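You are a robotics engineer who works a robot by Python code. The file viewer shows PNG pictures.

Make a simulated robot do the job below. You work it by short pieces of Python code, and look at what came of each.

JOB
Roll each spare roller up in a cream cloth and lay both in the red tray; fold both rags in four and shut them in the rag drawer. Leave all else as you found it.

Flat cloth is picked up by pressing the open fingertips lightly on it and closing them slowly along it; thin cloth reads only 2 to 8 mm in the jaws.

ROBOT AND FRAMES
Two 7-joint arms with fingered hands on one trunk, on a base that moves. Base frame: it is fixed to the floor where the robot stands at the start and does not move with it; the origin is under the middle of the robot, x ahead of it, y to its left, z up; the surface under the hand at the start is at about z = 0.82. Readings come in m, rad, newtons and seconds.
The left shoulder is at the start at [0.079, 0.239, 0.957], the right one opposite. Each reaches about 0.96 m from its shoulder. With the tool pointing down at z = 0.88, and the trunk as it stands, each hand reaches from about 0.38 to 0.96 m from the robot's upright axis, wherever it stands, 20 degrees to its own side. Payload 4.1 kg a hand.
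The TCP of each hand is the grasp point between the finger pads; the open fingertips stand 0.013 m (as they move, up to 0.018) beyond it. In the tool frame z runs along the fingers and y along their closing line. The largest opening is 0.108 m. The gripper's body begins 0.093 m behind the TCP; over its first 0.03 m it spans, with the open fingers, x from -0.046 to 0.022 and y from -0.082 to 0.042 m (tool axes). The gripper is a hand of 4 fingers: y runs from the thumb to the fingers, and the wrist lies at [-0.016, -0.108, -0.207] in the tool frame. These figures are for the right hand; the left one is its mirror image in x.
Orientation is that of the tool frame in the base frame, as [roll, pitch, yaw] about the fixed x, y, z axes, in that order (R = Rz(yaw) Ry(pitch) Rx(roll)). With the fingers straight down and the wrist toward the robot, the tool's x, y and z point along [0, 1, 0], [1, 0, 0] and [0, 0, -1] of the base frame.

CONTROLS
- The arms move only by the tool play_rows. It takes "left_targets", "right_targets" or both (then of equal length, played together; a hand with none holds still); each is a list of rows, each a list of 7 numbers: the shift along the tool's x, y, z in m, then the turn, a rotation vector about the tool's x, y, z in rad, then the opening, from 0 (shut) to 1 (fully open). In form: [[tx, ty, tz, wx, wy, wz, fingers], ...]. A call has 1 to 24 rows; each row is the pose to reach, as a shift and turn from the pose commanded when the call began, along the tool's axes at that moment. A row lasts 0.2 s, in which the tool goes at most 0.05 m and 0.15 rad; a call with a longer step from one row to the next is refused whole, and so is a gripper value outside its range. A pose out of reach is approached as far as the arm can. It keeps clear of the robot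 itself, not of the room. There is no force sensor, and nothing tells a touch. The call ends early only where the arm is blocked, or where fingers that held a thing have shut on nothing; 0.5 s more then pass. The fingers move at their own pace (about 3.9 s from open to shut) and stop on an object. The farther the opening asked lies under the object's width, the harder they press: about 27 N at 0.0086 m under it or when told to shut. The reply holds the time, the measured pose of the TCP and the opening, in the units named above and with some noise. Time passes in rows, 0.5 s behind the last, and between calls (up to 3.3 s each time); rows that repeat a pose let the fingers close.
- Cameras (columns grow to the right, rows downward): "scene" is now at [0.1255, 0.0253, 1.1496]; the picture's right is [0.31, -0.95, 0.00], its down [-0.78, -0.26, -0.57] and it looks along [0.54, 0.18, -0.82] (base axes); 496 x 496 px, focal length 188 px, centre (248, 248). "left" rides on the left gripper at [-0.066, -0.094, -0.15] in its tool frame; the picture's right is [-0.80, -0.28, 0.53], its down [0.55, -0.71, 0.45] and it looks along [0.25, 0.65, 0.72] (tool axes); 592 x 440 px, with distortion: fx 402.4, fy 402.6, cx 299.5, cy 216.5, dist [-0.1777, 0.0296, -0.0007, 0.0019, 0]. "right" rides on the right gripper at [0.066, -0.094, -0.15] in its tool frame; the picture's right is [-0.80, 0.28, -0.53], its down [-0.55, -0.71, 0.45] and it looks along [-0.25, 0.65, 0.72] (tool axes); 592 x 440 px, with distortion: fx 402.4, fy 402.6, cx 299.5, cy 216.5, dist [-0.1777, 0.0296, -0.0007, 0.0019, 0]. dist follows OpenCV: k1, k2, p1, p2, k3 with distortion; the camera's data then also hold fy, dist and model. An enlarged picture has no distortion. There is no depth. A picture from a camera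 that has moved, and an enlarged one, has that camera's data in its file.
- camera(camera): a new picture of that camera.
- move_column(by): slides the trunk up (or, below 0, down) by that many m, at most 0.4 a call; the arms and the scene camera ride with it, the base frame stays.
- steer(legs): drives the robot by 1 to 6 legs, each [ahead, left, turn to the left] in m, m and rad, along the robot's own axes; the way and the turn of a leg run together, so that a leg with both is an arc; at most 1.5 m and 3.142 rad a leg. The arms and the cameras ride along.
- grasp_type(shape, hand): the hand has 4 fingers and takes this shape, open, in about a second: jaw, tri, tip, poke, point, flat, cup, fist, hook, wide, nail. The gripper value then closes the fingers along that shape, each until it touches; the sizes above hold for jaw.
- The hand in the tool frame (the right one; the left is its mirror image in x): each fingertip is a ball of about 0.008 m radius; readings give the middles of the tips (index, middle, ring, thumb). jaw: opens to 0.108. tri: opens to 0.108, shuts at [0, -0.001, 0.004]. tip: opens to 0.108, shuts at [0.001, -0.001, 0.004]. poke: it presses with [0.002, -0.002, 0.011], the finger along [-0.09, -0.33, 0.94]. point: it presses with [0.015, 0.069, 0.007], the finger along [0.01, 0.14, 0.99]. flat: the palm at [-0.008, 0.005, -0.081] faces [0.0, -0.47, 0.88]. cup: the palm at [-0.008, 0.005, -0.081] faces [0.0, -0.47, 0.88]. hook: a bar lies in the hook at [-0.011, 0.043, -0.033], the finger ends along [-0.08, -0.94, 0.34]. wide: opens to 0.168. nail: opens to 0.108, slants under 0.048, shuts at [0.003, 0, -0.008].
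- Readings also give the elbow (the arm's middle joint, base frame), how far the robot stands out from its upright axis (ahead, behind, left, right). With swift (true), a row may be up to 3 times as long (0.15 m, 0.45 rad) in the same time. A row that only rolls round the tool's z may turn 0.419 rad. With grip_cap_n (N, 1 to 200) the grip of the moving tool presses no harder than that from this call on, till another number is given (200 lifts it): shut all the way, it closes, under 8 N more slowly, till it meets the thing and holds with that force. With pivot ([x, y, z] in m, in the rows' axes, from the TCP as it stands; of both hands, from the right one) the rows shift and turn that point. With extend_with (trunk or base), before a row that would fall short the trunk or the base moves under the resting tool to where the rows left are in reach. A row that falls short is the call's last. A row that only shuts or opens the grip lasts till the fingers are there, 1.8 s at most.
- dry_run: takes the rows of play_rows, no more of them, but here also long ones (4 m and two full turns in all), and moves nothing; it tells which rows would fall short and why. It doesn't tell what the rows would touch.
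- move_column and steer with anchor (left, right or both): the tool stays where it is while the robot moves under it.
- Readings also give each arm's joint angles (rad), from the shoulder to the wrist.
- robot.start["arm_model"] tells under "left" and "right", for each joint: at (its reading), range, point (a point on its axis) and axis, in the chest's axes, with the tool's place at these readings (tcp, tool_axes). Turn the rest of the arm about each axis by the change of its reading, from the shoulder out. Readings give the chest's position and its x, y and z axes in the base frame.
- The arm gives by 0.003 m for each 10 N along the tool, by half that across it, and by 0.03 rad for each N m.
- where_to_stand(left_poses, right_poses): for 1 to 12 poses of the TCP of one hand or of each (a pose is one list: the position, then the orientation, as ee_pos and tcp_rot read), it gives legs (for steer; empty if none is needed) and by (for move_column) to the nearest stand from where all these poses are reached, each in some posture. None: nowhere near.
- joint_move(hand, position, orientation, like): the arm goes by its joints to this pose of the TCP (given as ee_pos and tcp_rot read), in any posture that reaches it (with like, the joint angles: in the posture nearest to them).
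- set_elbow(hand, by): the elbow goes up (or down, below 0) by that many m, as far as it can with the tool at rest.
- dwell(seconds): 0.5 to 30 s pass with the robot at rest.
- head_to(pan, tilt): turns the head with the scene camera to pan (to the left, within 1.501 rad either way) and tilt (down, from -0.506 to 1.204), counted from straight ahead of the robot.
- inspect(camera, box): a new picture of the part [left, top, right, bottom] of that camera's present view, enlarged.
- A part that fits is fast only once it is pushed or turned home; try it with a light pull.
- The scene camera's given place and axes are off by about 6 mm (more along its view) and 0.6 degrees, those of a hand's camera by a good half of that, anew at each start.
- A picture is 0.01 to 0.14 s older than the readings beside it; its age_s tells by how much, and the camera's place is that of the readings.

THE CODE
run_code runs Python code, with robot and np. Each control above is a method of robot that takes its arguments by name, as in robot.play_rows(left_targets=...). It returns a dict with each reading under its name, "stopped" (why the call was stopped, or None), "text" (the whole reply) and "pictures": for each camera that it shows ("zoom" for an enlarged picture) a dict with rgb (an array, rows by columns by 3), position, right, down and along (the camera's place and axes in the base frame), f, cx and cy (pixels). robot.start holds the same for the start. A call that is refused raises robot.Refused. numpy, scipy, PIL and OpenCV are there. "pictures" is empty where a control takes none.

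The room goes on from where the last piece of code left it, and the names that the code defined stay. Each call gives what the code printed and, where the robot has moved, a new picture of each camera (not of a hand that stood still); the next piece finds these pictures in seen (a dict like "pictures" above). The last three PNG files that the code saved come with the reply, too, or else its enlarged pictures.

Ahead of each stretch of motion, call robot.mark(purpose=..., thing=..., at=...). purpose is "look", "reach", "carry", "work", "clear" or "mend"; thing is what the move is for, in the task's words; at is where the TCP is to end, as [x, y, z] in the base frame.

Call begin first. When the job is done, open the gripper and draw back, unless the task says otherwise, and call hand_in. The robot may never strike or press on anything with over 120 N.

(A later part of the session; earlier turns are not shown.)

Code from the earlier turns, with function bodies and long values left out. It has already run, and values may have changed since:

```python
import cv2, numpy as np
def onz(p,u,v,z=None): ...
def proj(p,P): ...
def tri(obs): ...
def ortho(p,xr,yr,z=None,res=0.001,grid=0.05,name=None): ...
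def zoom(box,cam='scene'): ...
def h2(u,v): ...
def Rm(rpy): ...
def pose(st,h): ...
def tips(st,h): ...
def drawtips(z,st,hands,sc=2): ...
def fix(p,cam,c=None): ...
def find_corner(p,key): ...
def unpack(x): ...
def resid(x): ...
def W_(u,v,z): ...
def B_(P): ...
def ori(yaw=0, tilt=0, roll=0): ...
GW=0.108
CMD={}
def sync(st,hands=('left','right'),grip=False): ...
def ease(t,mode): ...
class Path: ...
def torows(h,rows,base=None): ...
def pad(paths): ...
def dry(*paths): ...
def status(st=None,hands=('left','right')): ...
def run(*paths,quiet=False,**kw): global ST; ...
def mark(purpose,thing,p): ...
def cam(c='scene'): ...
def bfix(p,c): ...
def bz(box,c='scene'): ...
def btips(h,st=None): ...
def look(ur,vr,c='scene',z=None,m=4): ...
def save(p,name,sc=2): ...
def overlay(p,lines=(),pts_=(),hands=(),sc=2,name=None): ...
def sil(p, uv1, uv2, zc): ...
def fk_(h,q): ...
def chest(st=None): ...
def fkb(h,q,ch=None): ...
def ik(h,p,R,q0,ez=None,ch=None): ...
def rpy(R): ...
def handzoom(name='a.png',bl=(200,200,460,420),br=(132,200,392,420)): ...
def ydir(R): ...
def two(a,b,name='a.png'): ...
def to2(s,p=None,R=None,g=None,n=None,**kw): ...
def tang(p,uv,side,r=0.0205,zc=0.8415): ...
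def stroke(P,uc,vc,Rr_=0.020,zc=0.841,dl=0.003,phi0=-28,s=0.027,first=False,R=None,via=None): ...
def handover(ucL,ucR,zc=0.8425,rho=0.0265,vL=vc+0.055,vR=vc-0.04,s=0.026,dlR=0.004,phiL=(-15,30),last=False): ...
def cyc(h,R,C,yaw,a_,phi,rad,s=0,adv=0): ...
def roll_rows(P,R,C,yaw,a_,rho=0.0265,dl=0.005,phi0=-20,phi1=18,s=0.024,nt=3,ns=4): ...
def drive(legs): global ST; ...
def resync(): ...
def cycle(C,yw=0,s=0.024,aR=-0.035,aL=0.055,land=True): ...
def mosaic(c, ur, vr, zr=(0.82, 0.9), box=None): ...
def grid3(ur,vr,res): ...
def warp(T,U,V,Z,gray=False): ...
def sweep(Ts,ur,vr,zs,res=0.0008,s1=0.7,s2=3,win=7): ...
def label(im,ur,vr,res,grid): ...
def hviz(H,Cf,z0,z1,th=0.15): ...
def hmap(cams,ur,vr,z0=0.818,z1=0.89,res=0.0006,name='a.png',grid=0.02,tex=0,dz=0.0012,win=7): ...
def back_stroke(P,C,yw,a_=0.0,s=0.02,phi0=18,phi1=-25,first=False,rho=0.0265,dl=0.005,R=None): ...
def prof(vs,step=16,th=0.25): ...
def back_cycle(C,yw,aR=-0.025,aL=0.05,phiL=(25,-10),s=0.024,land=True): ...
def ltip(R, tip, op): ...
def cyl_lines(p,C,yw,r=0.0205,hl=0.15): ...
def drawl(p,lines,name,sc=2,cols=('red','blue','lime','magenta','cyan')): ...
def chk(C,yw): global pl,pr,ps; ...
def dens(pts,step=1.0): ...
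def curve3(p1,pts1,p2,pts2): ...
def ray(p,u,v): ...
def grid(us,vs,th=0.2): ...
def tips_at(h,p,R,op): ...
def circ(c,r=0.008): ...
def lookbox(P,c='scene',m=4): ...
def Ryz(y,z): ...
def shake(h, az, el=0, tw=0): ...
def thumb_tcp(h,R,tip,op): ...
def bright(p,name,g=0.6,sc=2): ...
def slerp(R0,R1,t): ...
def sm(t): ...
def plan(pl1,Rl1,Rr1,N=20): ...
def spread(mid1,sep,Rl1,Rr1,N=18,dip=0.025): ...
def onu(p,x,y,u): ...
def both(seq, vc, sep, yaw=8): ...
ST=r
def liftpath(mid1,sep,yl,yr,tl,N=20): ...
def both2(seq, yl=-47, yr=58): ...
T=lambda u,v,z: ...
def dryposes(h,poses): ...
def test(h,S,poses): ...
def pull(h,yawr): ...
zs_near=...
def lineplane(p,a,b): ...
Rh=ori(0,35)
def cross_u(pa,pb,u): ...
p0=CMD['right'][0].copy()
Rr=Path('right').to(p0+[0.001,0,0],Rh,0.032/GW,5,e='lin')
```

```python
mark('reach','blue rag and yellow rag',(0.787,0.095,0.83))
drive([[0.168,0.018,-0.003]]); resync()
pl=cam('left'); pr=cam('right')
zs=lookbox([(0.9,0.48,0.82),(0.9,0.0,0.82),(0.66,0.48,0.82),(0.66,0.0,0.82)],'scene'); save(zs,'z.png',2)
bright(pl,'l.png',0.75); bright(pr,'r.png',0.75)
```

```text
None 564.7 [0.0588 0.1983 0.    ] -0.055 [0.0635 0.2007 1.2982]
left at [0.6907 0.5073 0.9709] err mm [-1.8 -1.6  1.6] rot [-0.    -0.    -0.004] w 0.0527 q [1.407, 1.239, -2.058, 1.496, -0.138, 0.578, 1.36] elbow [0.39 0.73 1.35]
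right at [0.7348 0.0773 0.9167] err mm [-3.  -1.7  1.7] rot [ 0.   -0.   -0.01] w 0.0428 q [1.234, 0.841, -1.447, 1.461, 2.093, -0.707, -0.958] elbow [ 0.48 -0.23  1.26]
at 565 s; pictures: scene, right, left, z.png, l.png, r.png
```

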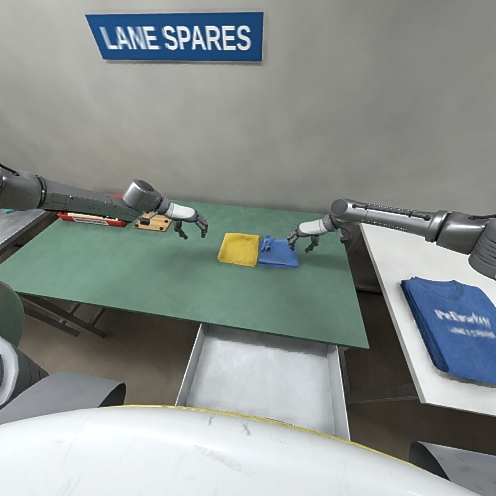

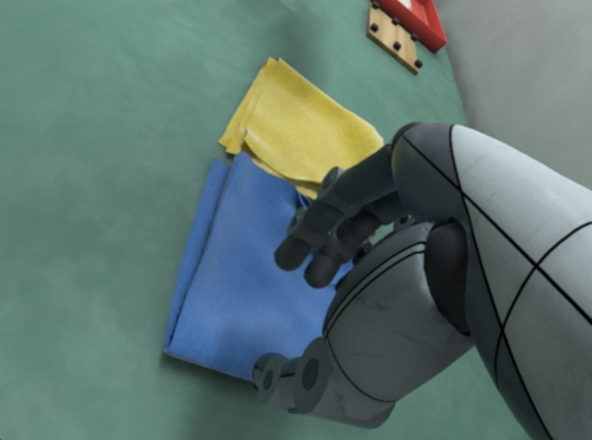

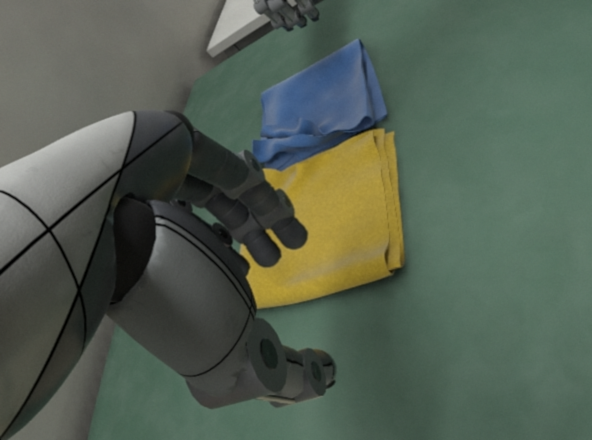

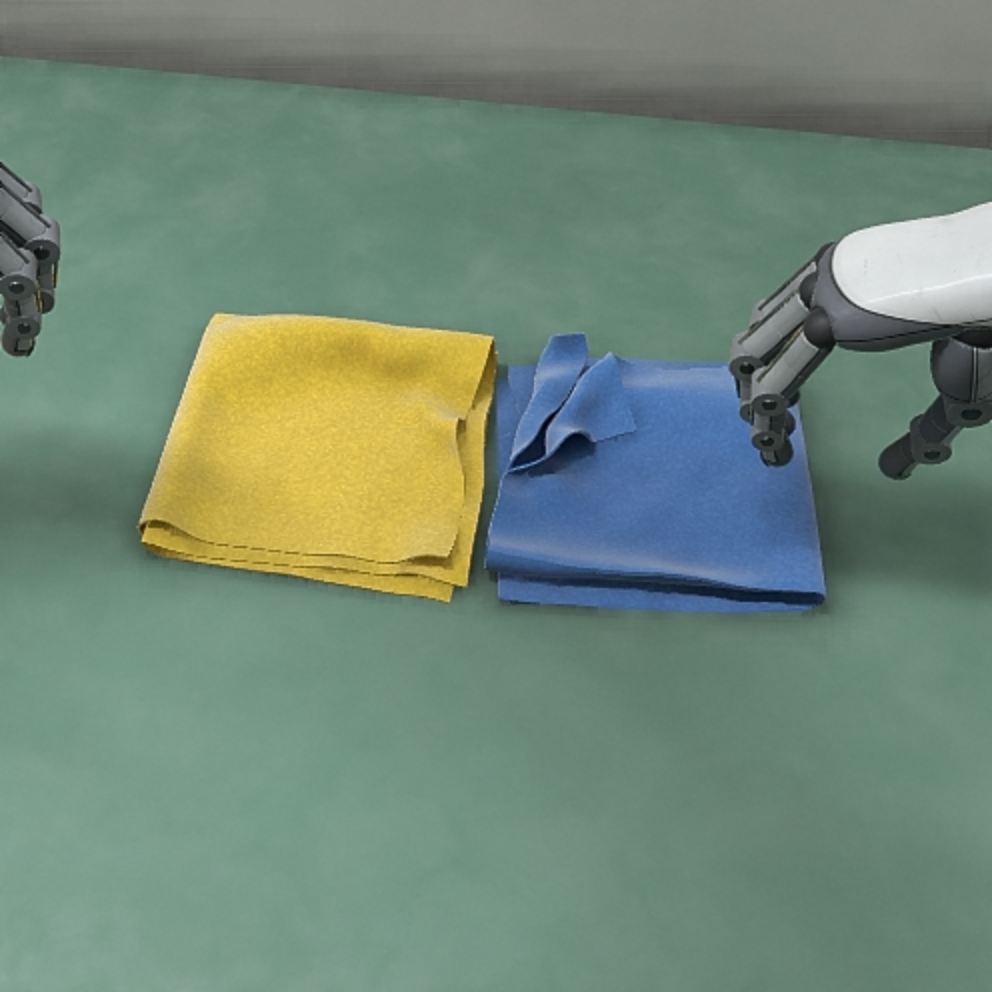

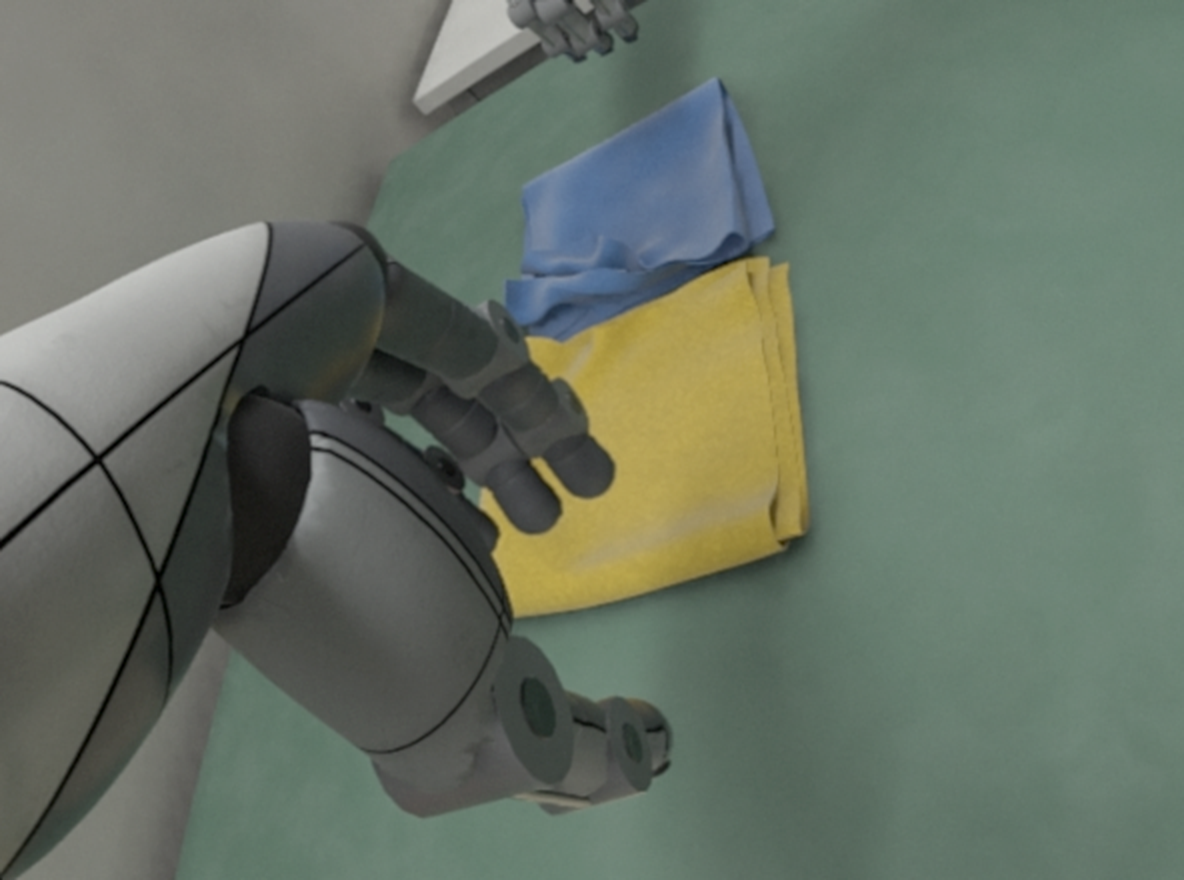

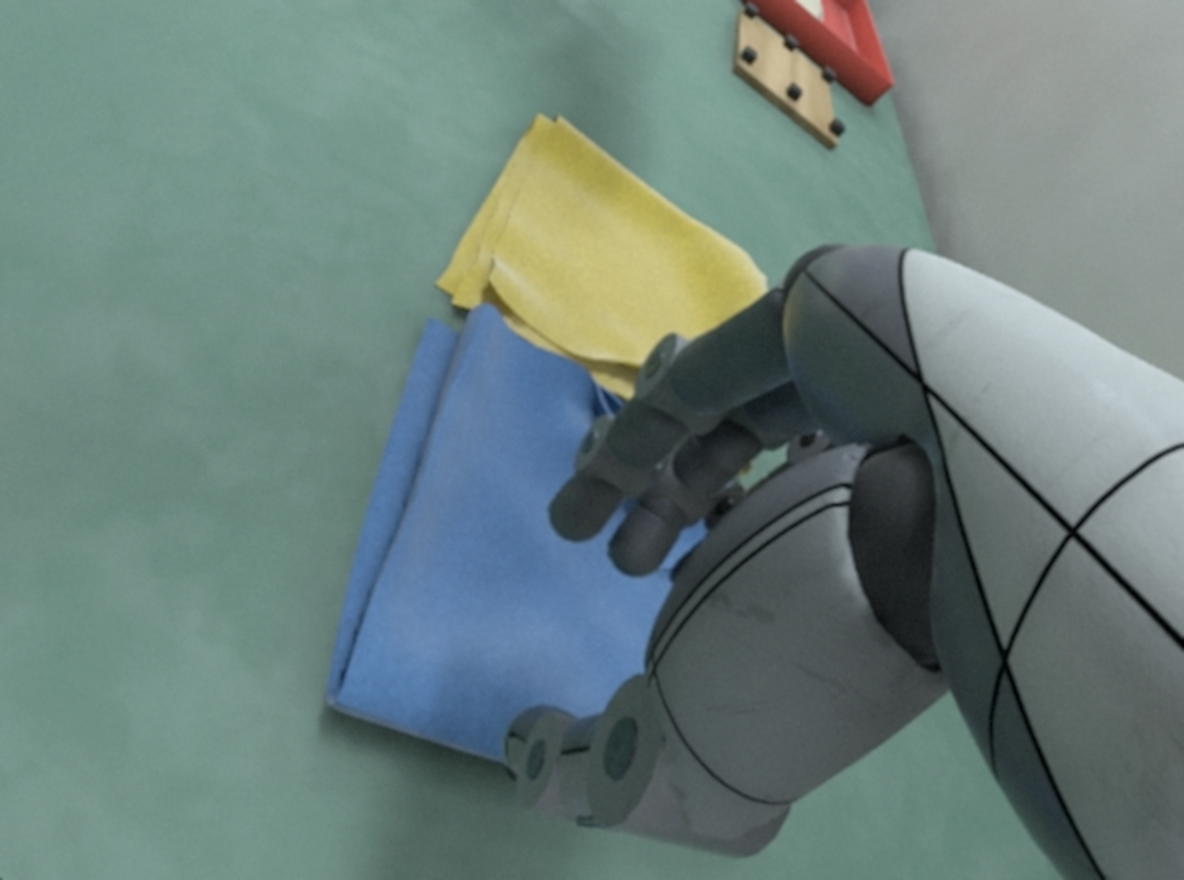

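```python
print('blue near',tri([(zs,*h2(824,597)),(pr,*h2(331,703)),(pl,*h2(718,80))]))
print('blue far',tri([(zs_near,*h2(845,338)),(pl,*h2(524,186))]))
for z in (0.826,0.830): print(z,'blue nose',onz(pr,*h2(420,738),z),onz(pr,*h2(498,762),z),onz(zs,*h2(812,500),z),onz(zs_near,*h2(862,475),z))
print('yellow near',tri([(zs,*h2(139,524)),(pl,*h2(783,548)),(pr,*h2(558,117))]))
print('yellow far',tri([(zs,*h2(215,314)),(pr,*h2(767,283))]))
for z in (0.826,0.832): print(z,'yellow nose',[onz(pl,*h2(*q),z) for q in [(720,572),(650,591),(580,609),(520,617)]],onz(zs,*h2(173,420),z))
# height of the yellow top near the fold
print(curve3(pr,[(600,150),(650,192),(700,228),(745,257)],zs,[(146,518),(160,470),(176,420),(195,365),(215,316)]))
```

```text
blue near (array([0.7074, 0.0676, 0.833 ]), [0.0005872224517613653, 0.002147443540104547, 0.0018434165284969789])
blue far (array([0.8701, 0.0887, 0.8427]), [0.00016166295231778135, 0.00016166295231793268])
0.826 blue nose [0.7364 0.0702 0.826 ] [0.7637 0.0726 0.826 ] [0.7783 0.072  0.826 ] [0.7947 0.0748 0.826 ]
0.83 blue nose [0.7351 0.0687 0.83  ] [0.762  0.0711 0.83  ] [0.7749 0.0728 0.83  ] [0.7915 0.0751 0.83  ]
yellow near (array([0.6968, 0.4319, 0.8351]), [0.001414176199327062, 0.001998880339095369, 0.0013714766822431241])
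yellow far (array([0.8698, 0.4303, 0.827 ]), [0.0006112848067416376, 0.0006112848067418903])
0.826 yellow nose [array([0.7278, 0.4324, 0.826 ]), array([0.7628, 0.4338, 0.826 ]), array([0.8012, 0.435 , 0.826 ]), array([0.8379, 0.4324, 0.826 ])] [0.7812 0.4342 0.826 ]
0.832 yellow nose [array([0.7249, 0.4356, 0.832 ]), array([0.7591, 0.437 , 0.832 ]), array([0.7967, 0.4382, 0.832 ]), array([0.8327, 0.4356, 0.832 ])] [0.776  0.4322 0.832 ]
(600, 150) [0.7293 0.4287 0.8358] 0.0
(650, 192) [0.7703 0.4308 0.8311] 0.1
(700, 228) [0.8103 0.4306 0.831 ] 0.1
(745, 257) [0.845  0.4281 0.8344] 0.2
[[0.7293 0.4287 0.8358]
 [0.7703 0.4308 0.8311]
 [0.8103 0.4306 0.831 ]
 [0.845  0.4281 0.8344]]
at 565 s; pictures: none, as the robot has not moved
```

```python
op=0.040
Rb_=ori(96,2); pb_=thumb_tcp('right',Rb_,(0.786,0.063,0.829),op); pb_[2]=0.8295
Ry_=ori(-89,2); py_=thumb_tcp('left',Ry_,(0.779,0.4455,0.829),op); py_[2]=0.8295
print(pb_,py_)
Rr=Path('right').to(pb_+[0,0,0.026],Rb_,op/GW,7)
L=Path('left').to(py_+[0,0,0.028],Ry_,op/GW,7,via=[np.array([0.745,0.455,0.93])])
r=dry(L,Rr)
if r['text'].startswith('every'):
    mark('reach','blue rag and yellow rag',pb_); run(L,Rr)
    pl=cam('left'); pr=cam('right'); bright(pl,'l.png',0.75); bright(pr,'r.png',0.75); print(btips('left'),btips('right'))
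    zs=lookbox([(0.9,0.48,0.82),(0.9,0.0,0.82),(0.66,0.48,0.82),(0.66,0.0,0.82)],'scene'); save(zs,'z.png',2)
```

```text
[0.7809 0.0905 0.8295] [0.7773 0.4176 0.8295]
7 rows; every row is in reach
left fingertips at the last pose, as now bent (base frame): [[0.792, 0.336, 0.855], [0.81, 0.334, 0.855], [0.827, 0.333, 0.859], [0.807, 0.404, 0.854]]
right fingertips at the last pose, as now bent (base frame): [[0.775, 0.071, 0.853], [0.794, 0.073, 0.853], [0.812, 0.073, 0.856], [0.789, 0.014, 0.852]]
NOTE: ["left joints allow a turn about the tool's z of: [0.175, -3.665]", "right joints allow a turn about the tool's z of: [0.524, -0.175]"]
t 566.6 chest z 1.2983
left at [0.7783 0.4171 0.8579] err mm [ 1.  -0.5  0.4] rot [ 0.    -0.002 -0.005] w 0.0391 q [1.255, 0.66, -2.08, 0.705, -0.056, 0.99, 1.152] elbow [0.49 0.58 1.22]
right at [0.7814 0.0904 0.8554] err mm [ 0.5 -0.1 -0.1] rot [-0.001  0.002  0.005] w 0.0415 q [1.183, 0.511, -1.292, 0.864, 2.108, -1.065, -1.379] elbow [ 0.51 -0.12  1.2 ]
[[0.7698 0.3887 0.8552]
 [0.789  0.3891 0.8542]
 [0.806  0.39   0.8584]
 [0.7797 0.4446 0.8551]] [[0.7702 0.1175 0.8523]
 [0.789  0.119  0.8526]
 [0.8057 0.1221 0.8558]
 [0.7867 0.063  0.8517]]
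at 567 s; pictures: scene, right, left, l.png, r.png, z.png
```

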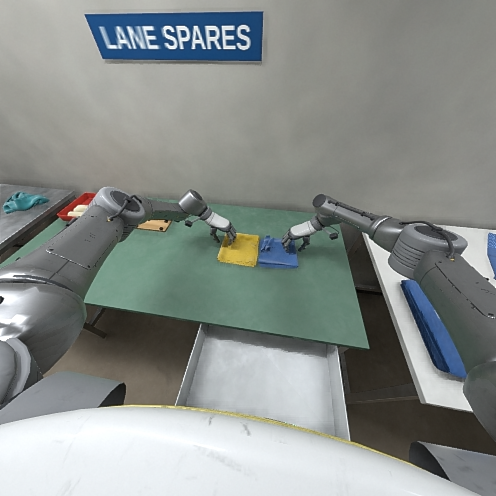

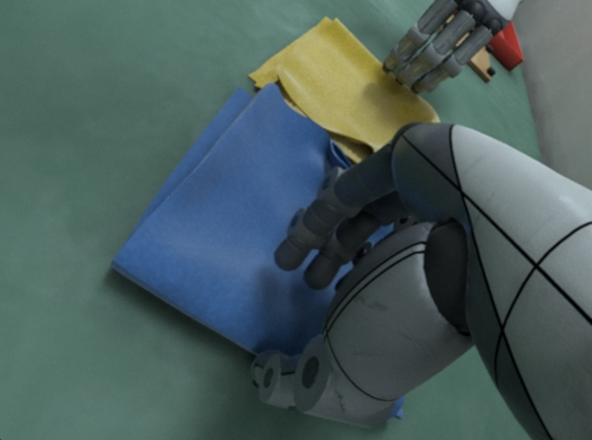

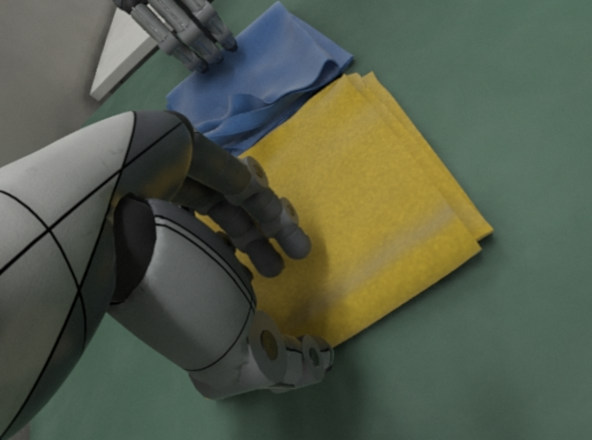

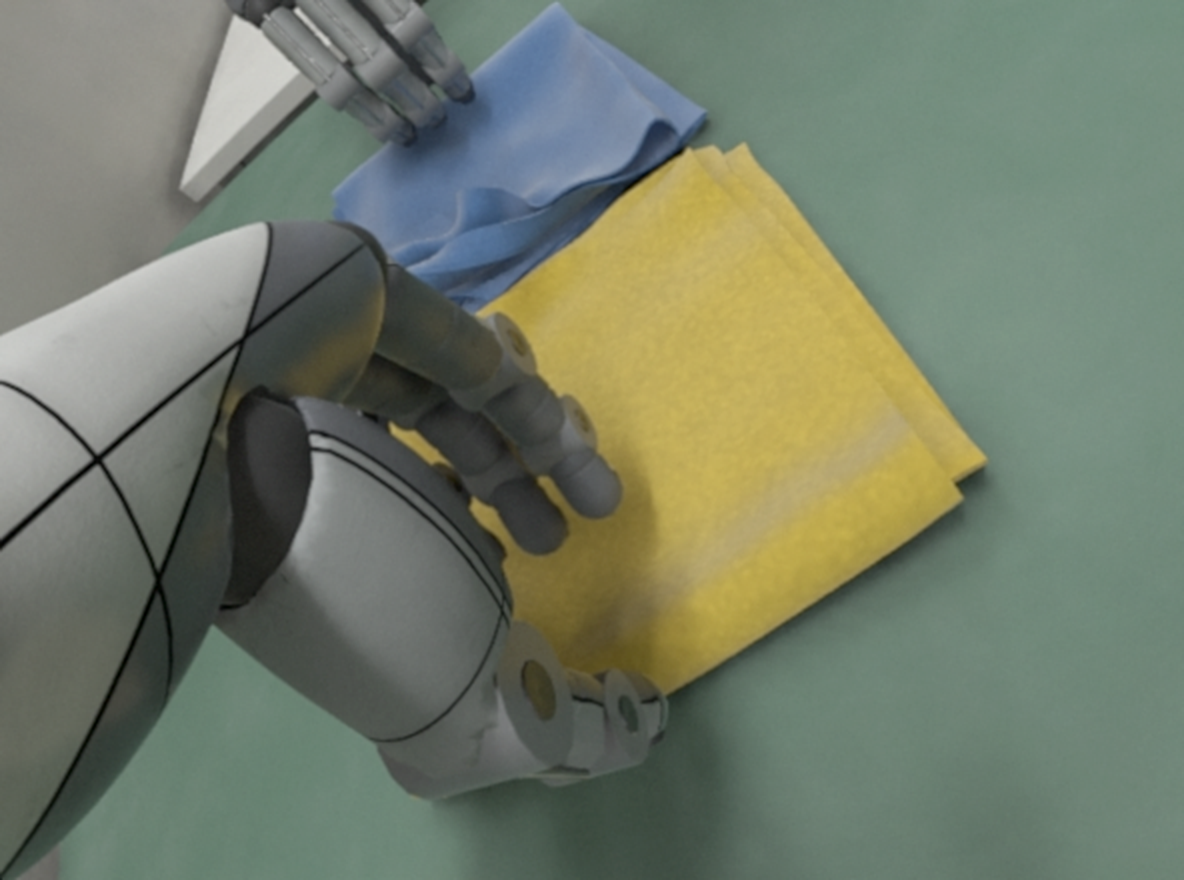

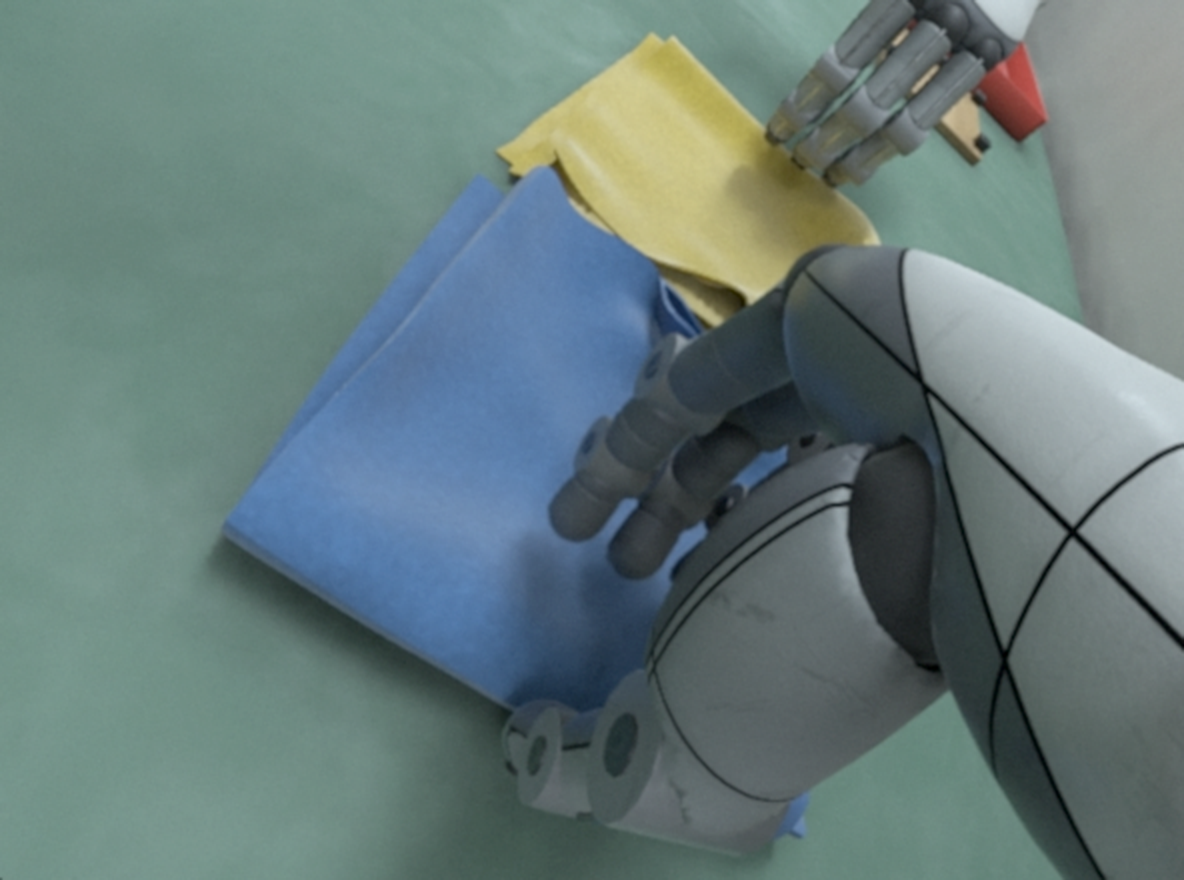

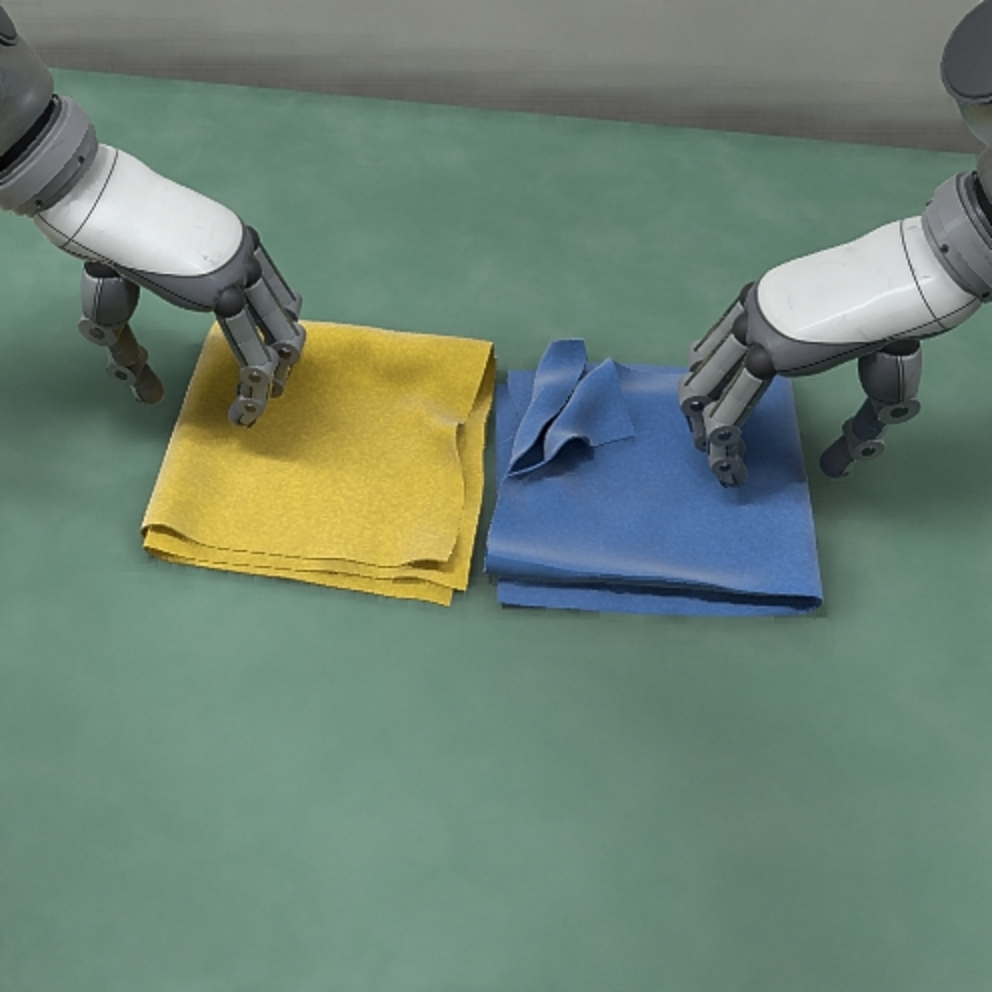

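```python
print(onz(pr,*h2(508,708),0.828),onz(pl,*h2(672,692),0.828))
ydir=Rb_[:,1]*[1,1,0]
Rr=Path('right').to(pb_,Rb_,op/GW,4)
Rr.to(pb_+ydir*0.016+[0,0,0.001],Rb_,0.0,12,e='lin').hold(2)
mark('reach','blue rag',pb_); run(Rr,grip_cap_n=20)
pr=cam('right'); bright(pr,'r.png',0.7); print(btips('right'))
zs=lookbox([(0.88,0.25,0.82),(0.88,0.02,0.82),(0.68,0.25,0.82),(0.68,0.02,0.82)],'scene'); save(zs,'z.png',2)
```

```text
[0.7852 0.0743 0.828 ] [0.7792 0.4355 0.828 ]
NOTE: ["right joints allow a turn about the tool's z of: [0.524, 0.0]"]
t 570.7 chest z 1.2977
right at [0.7815 0.1061 0.834 ] err mm [ 2.2 -0.3  3.5] rot [0.004 0.    0.004] w 0.0116 q [1.178, 0.435, -1.299, 0.756, 2.122, -1.059, -1.429] elbow [ 0.51 -0.1   1.18]
[[0.7724 0.1176 0.8307]
 [0.7899 0.1189 0.8313]
 [0.8075 0.1178 0.8337]
 [0.7793 0.1012 0.8336]]
at 571 s; pictures: scene, right, r.png, z.png
```

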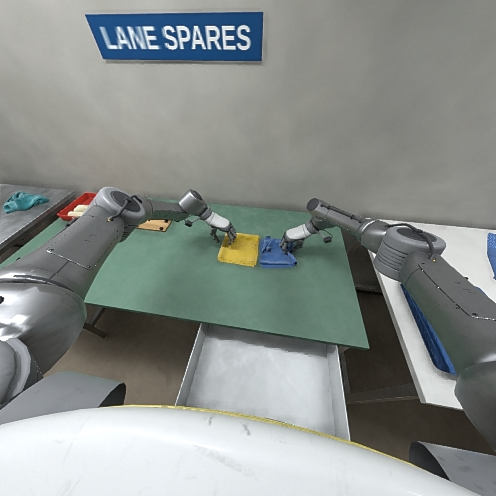

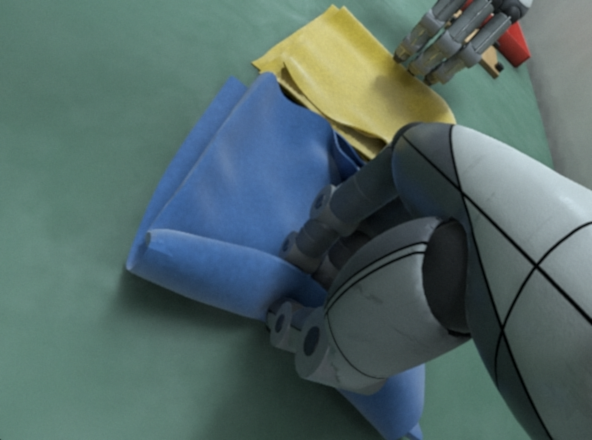

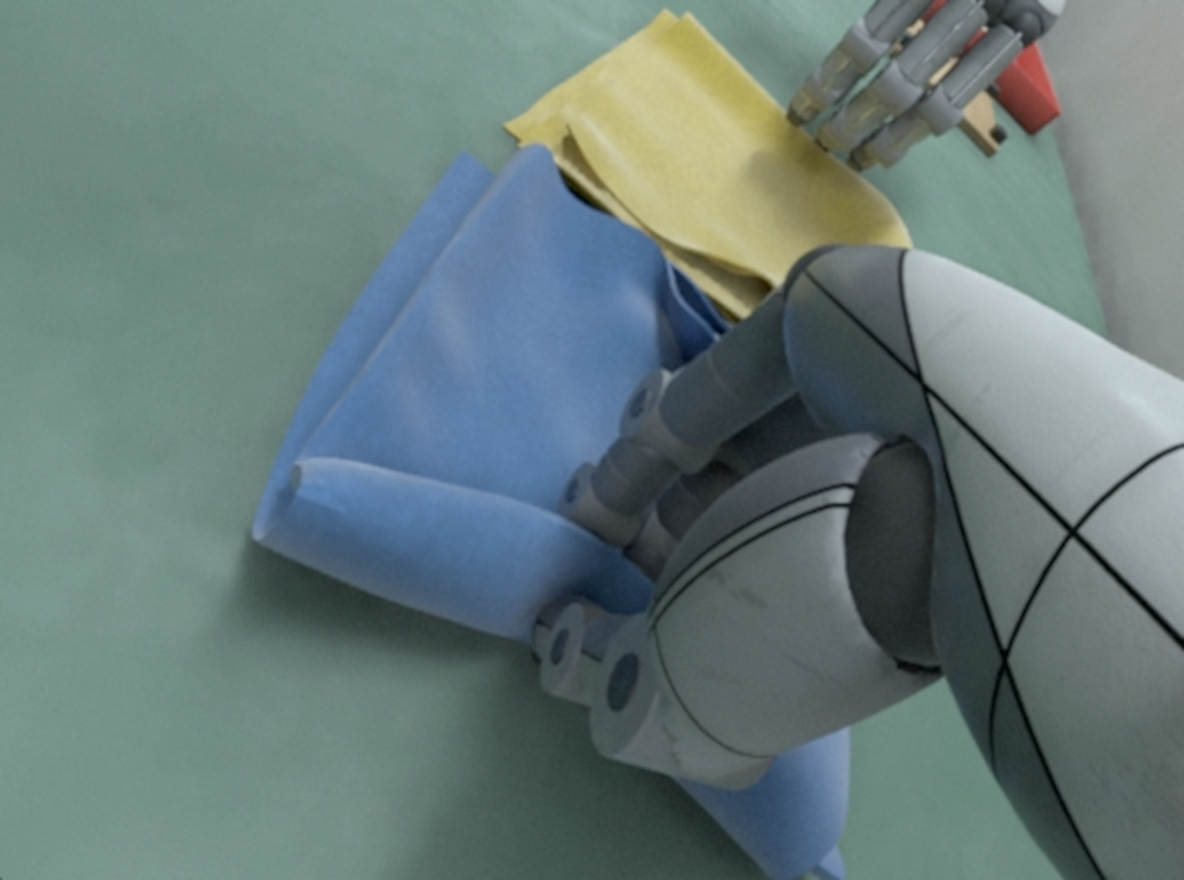

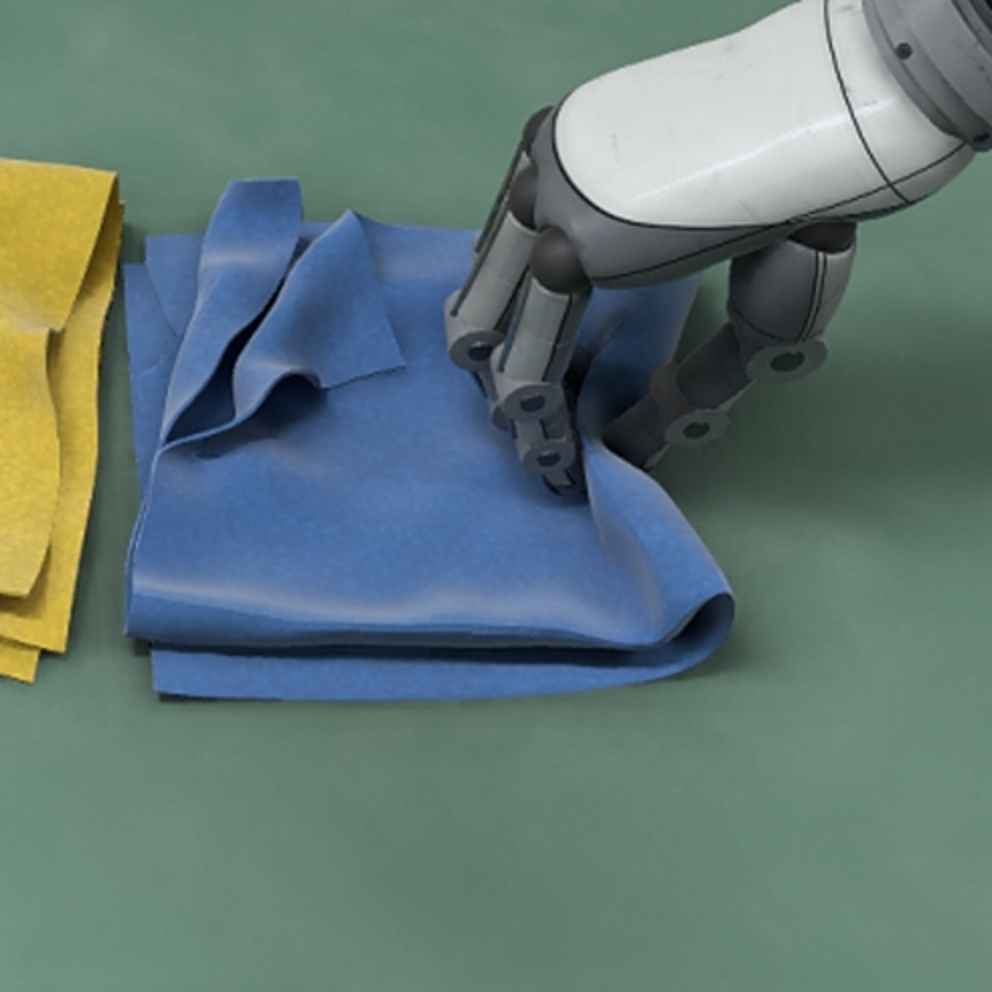

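```python
p0=CMD['right'][0].copy()
Rr=Path('right').to(np.array([0.765,0.125,1.03]),ori(94,8),0.0,14,via=[np.array([0.781,0.106,0.91])])
r=dry(Rr)
if r['text'].startswith('every'):
    mark('carry','blue rag',(0.30,0.02,0.70)); run(Rr)
    pr=cam('right'); bright(pr,'r.png',0.7); print(btips('right'))
    pl=cam('left'); bright(pl,'l.png',0.7)
    zs=lookbox([(0.86,0.25,0.82),(0.86,0.0,0.82),(0.68,0.25,0.82),(0.68,0.0,0.82),(0.77,0.12,1.07)],'scene'); save(zs,'z.png',2)
```

```text
14 rows; every row is in reach
right fingertips at the last pose, as now bent (base frame): [[0.763, 0.091, 1.028], [0.781, 0.091, 1.029], [0.798, 0.088, 1.031], [0.769, 0.074, 1.03]]
NOTE: ["right joints allow a turn about the tool's z of: [0.524, -0.873]"]
t 574.0 chest z 1.2986
right at [0.7655 0.1247 1.031 ] err mm [ 0.5 -0.3  1. ] rot [ 0.    -0.002  0.002] w 0.0095 q [1.36, 0.763, -1.286, 1.311, 2.208, -0.998, -1.059] elbow [ 0.5  -0.19  1.3 ]
[[0.7563 0.1376 1.0296]
 [0.7743 0.1384 1.029 ]
 [0.7923 0.1336 1.0315]
 [0.7632 0.1199 1.0301]]
at 575 s; pictures: scene, right, r.png, l.png, z.png
```

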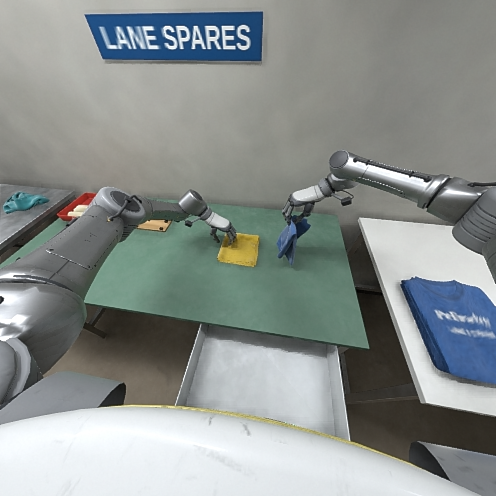

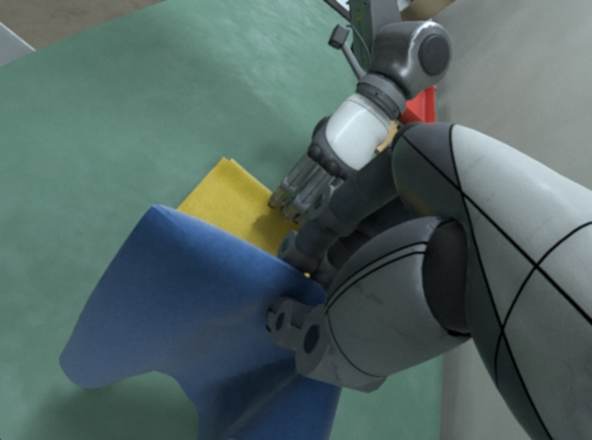

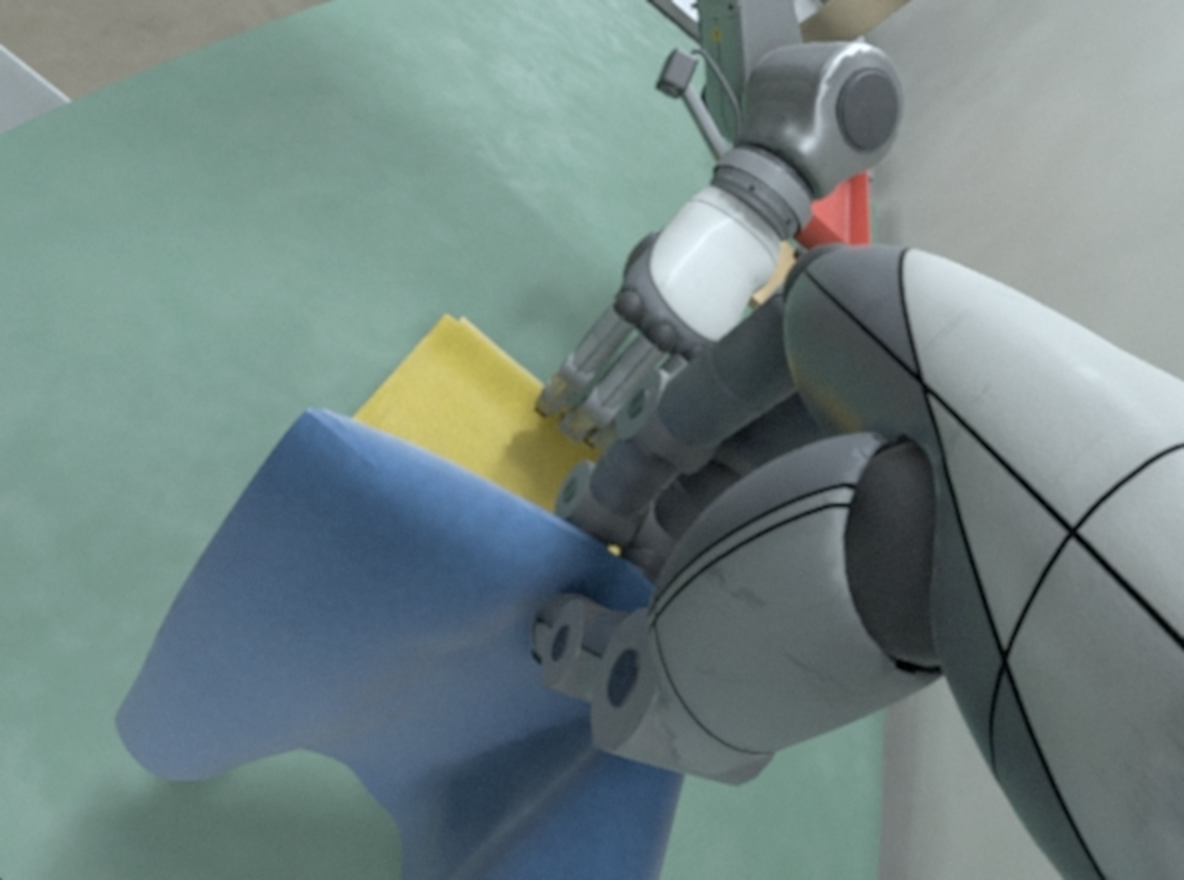

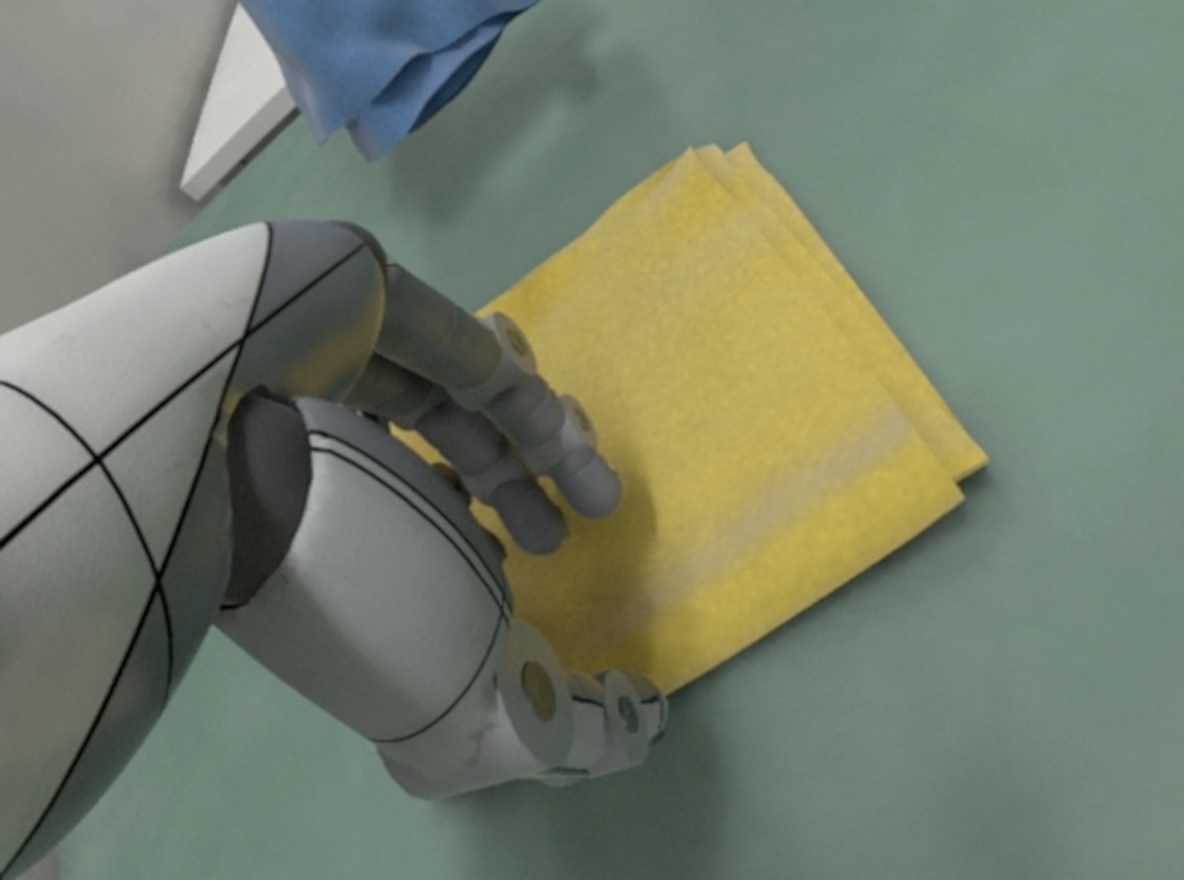

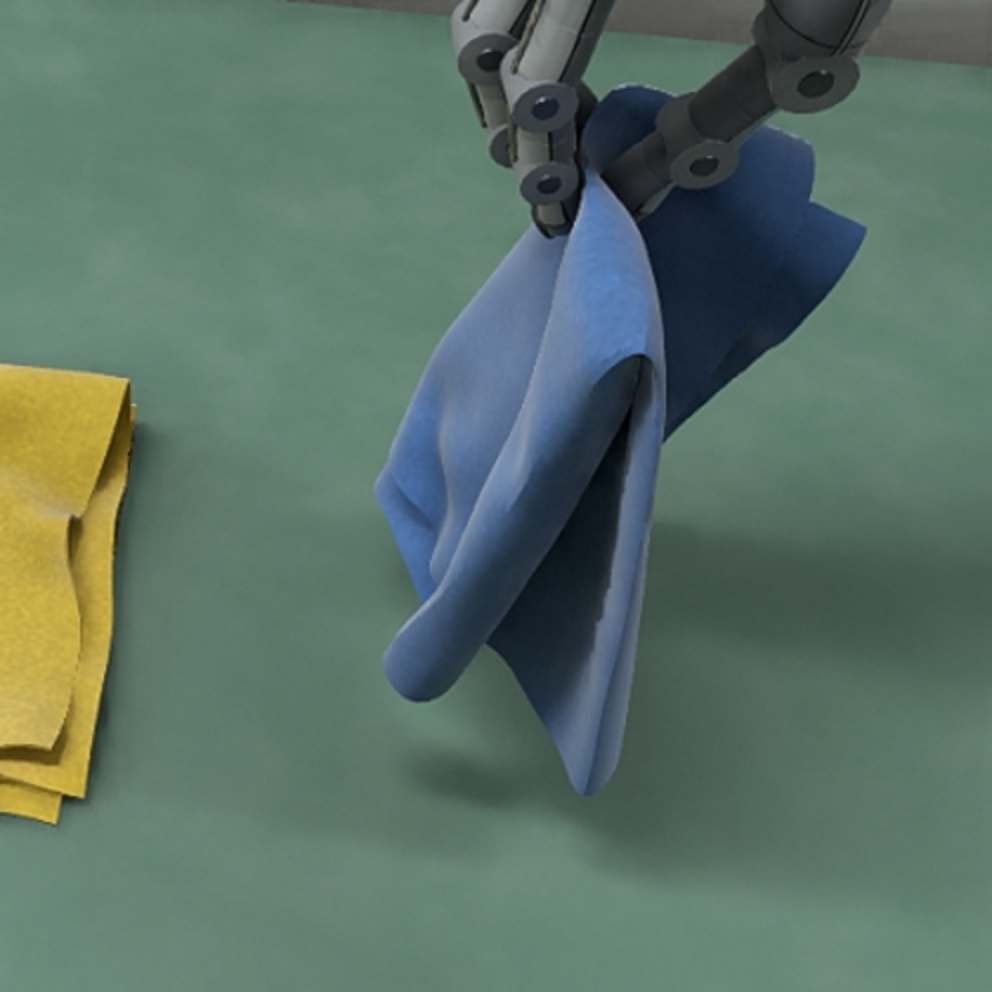

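```python
print('near bottom corner (lower half)',tri([(zs,*h2(588,795)),(pr,*h2(125,735))]))
print('near top corner',tri([(zs,*h2(645,357)),(pr,*h2(310,410))]))
print('top half far corner',tri([(zs,*h2(376,488)),(pl,*h2(320,143))]),tri([(zs,*h2(376,488)),(pl,*h2(372,160))]))
zr=lookbox([(0.68,0.05,0.86),(0.86,0.05,0.86),(0.68,0.16,0.86),(0.86,0.16,0.86),(0.68,0.12,1.03),(0.86,0.06,1.03)],'right'); bright(zr,'r.png',0.7)
zl=bz([100,0,300,110],'left'); bright(zl,'l.png',0.7)
```

```text
near bottom corner (lower half) (array([0.6919, 0.1001, 0.8567]), [0.0008923436845034933, 0.0008923436845035244])
near top corner (array([0.6912, 0.1189, 1.0406]), [0.000816246099041727, 0.0008162460990418002])
top half far corner (array([0.8106, 0.1722, 0.8824]), [0.019327323711333572, 0.019327323711333298]) (array([0.809 , 0.1709, 0.8676]), [0.007991078894717996, 0.007991078894718194])
at 576 s; pictures: r.png, l.png
```

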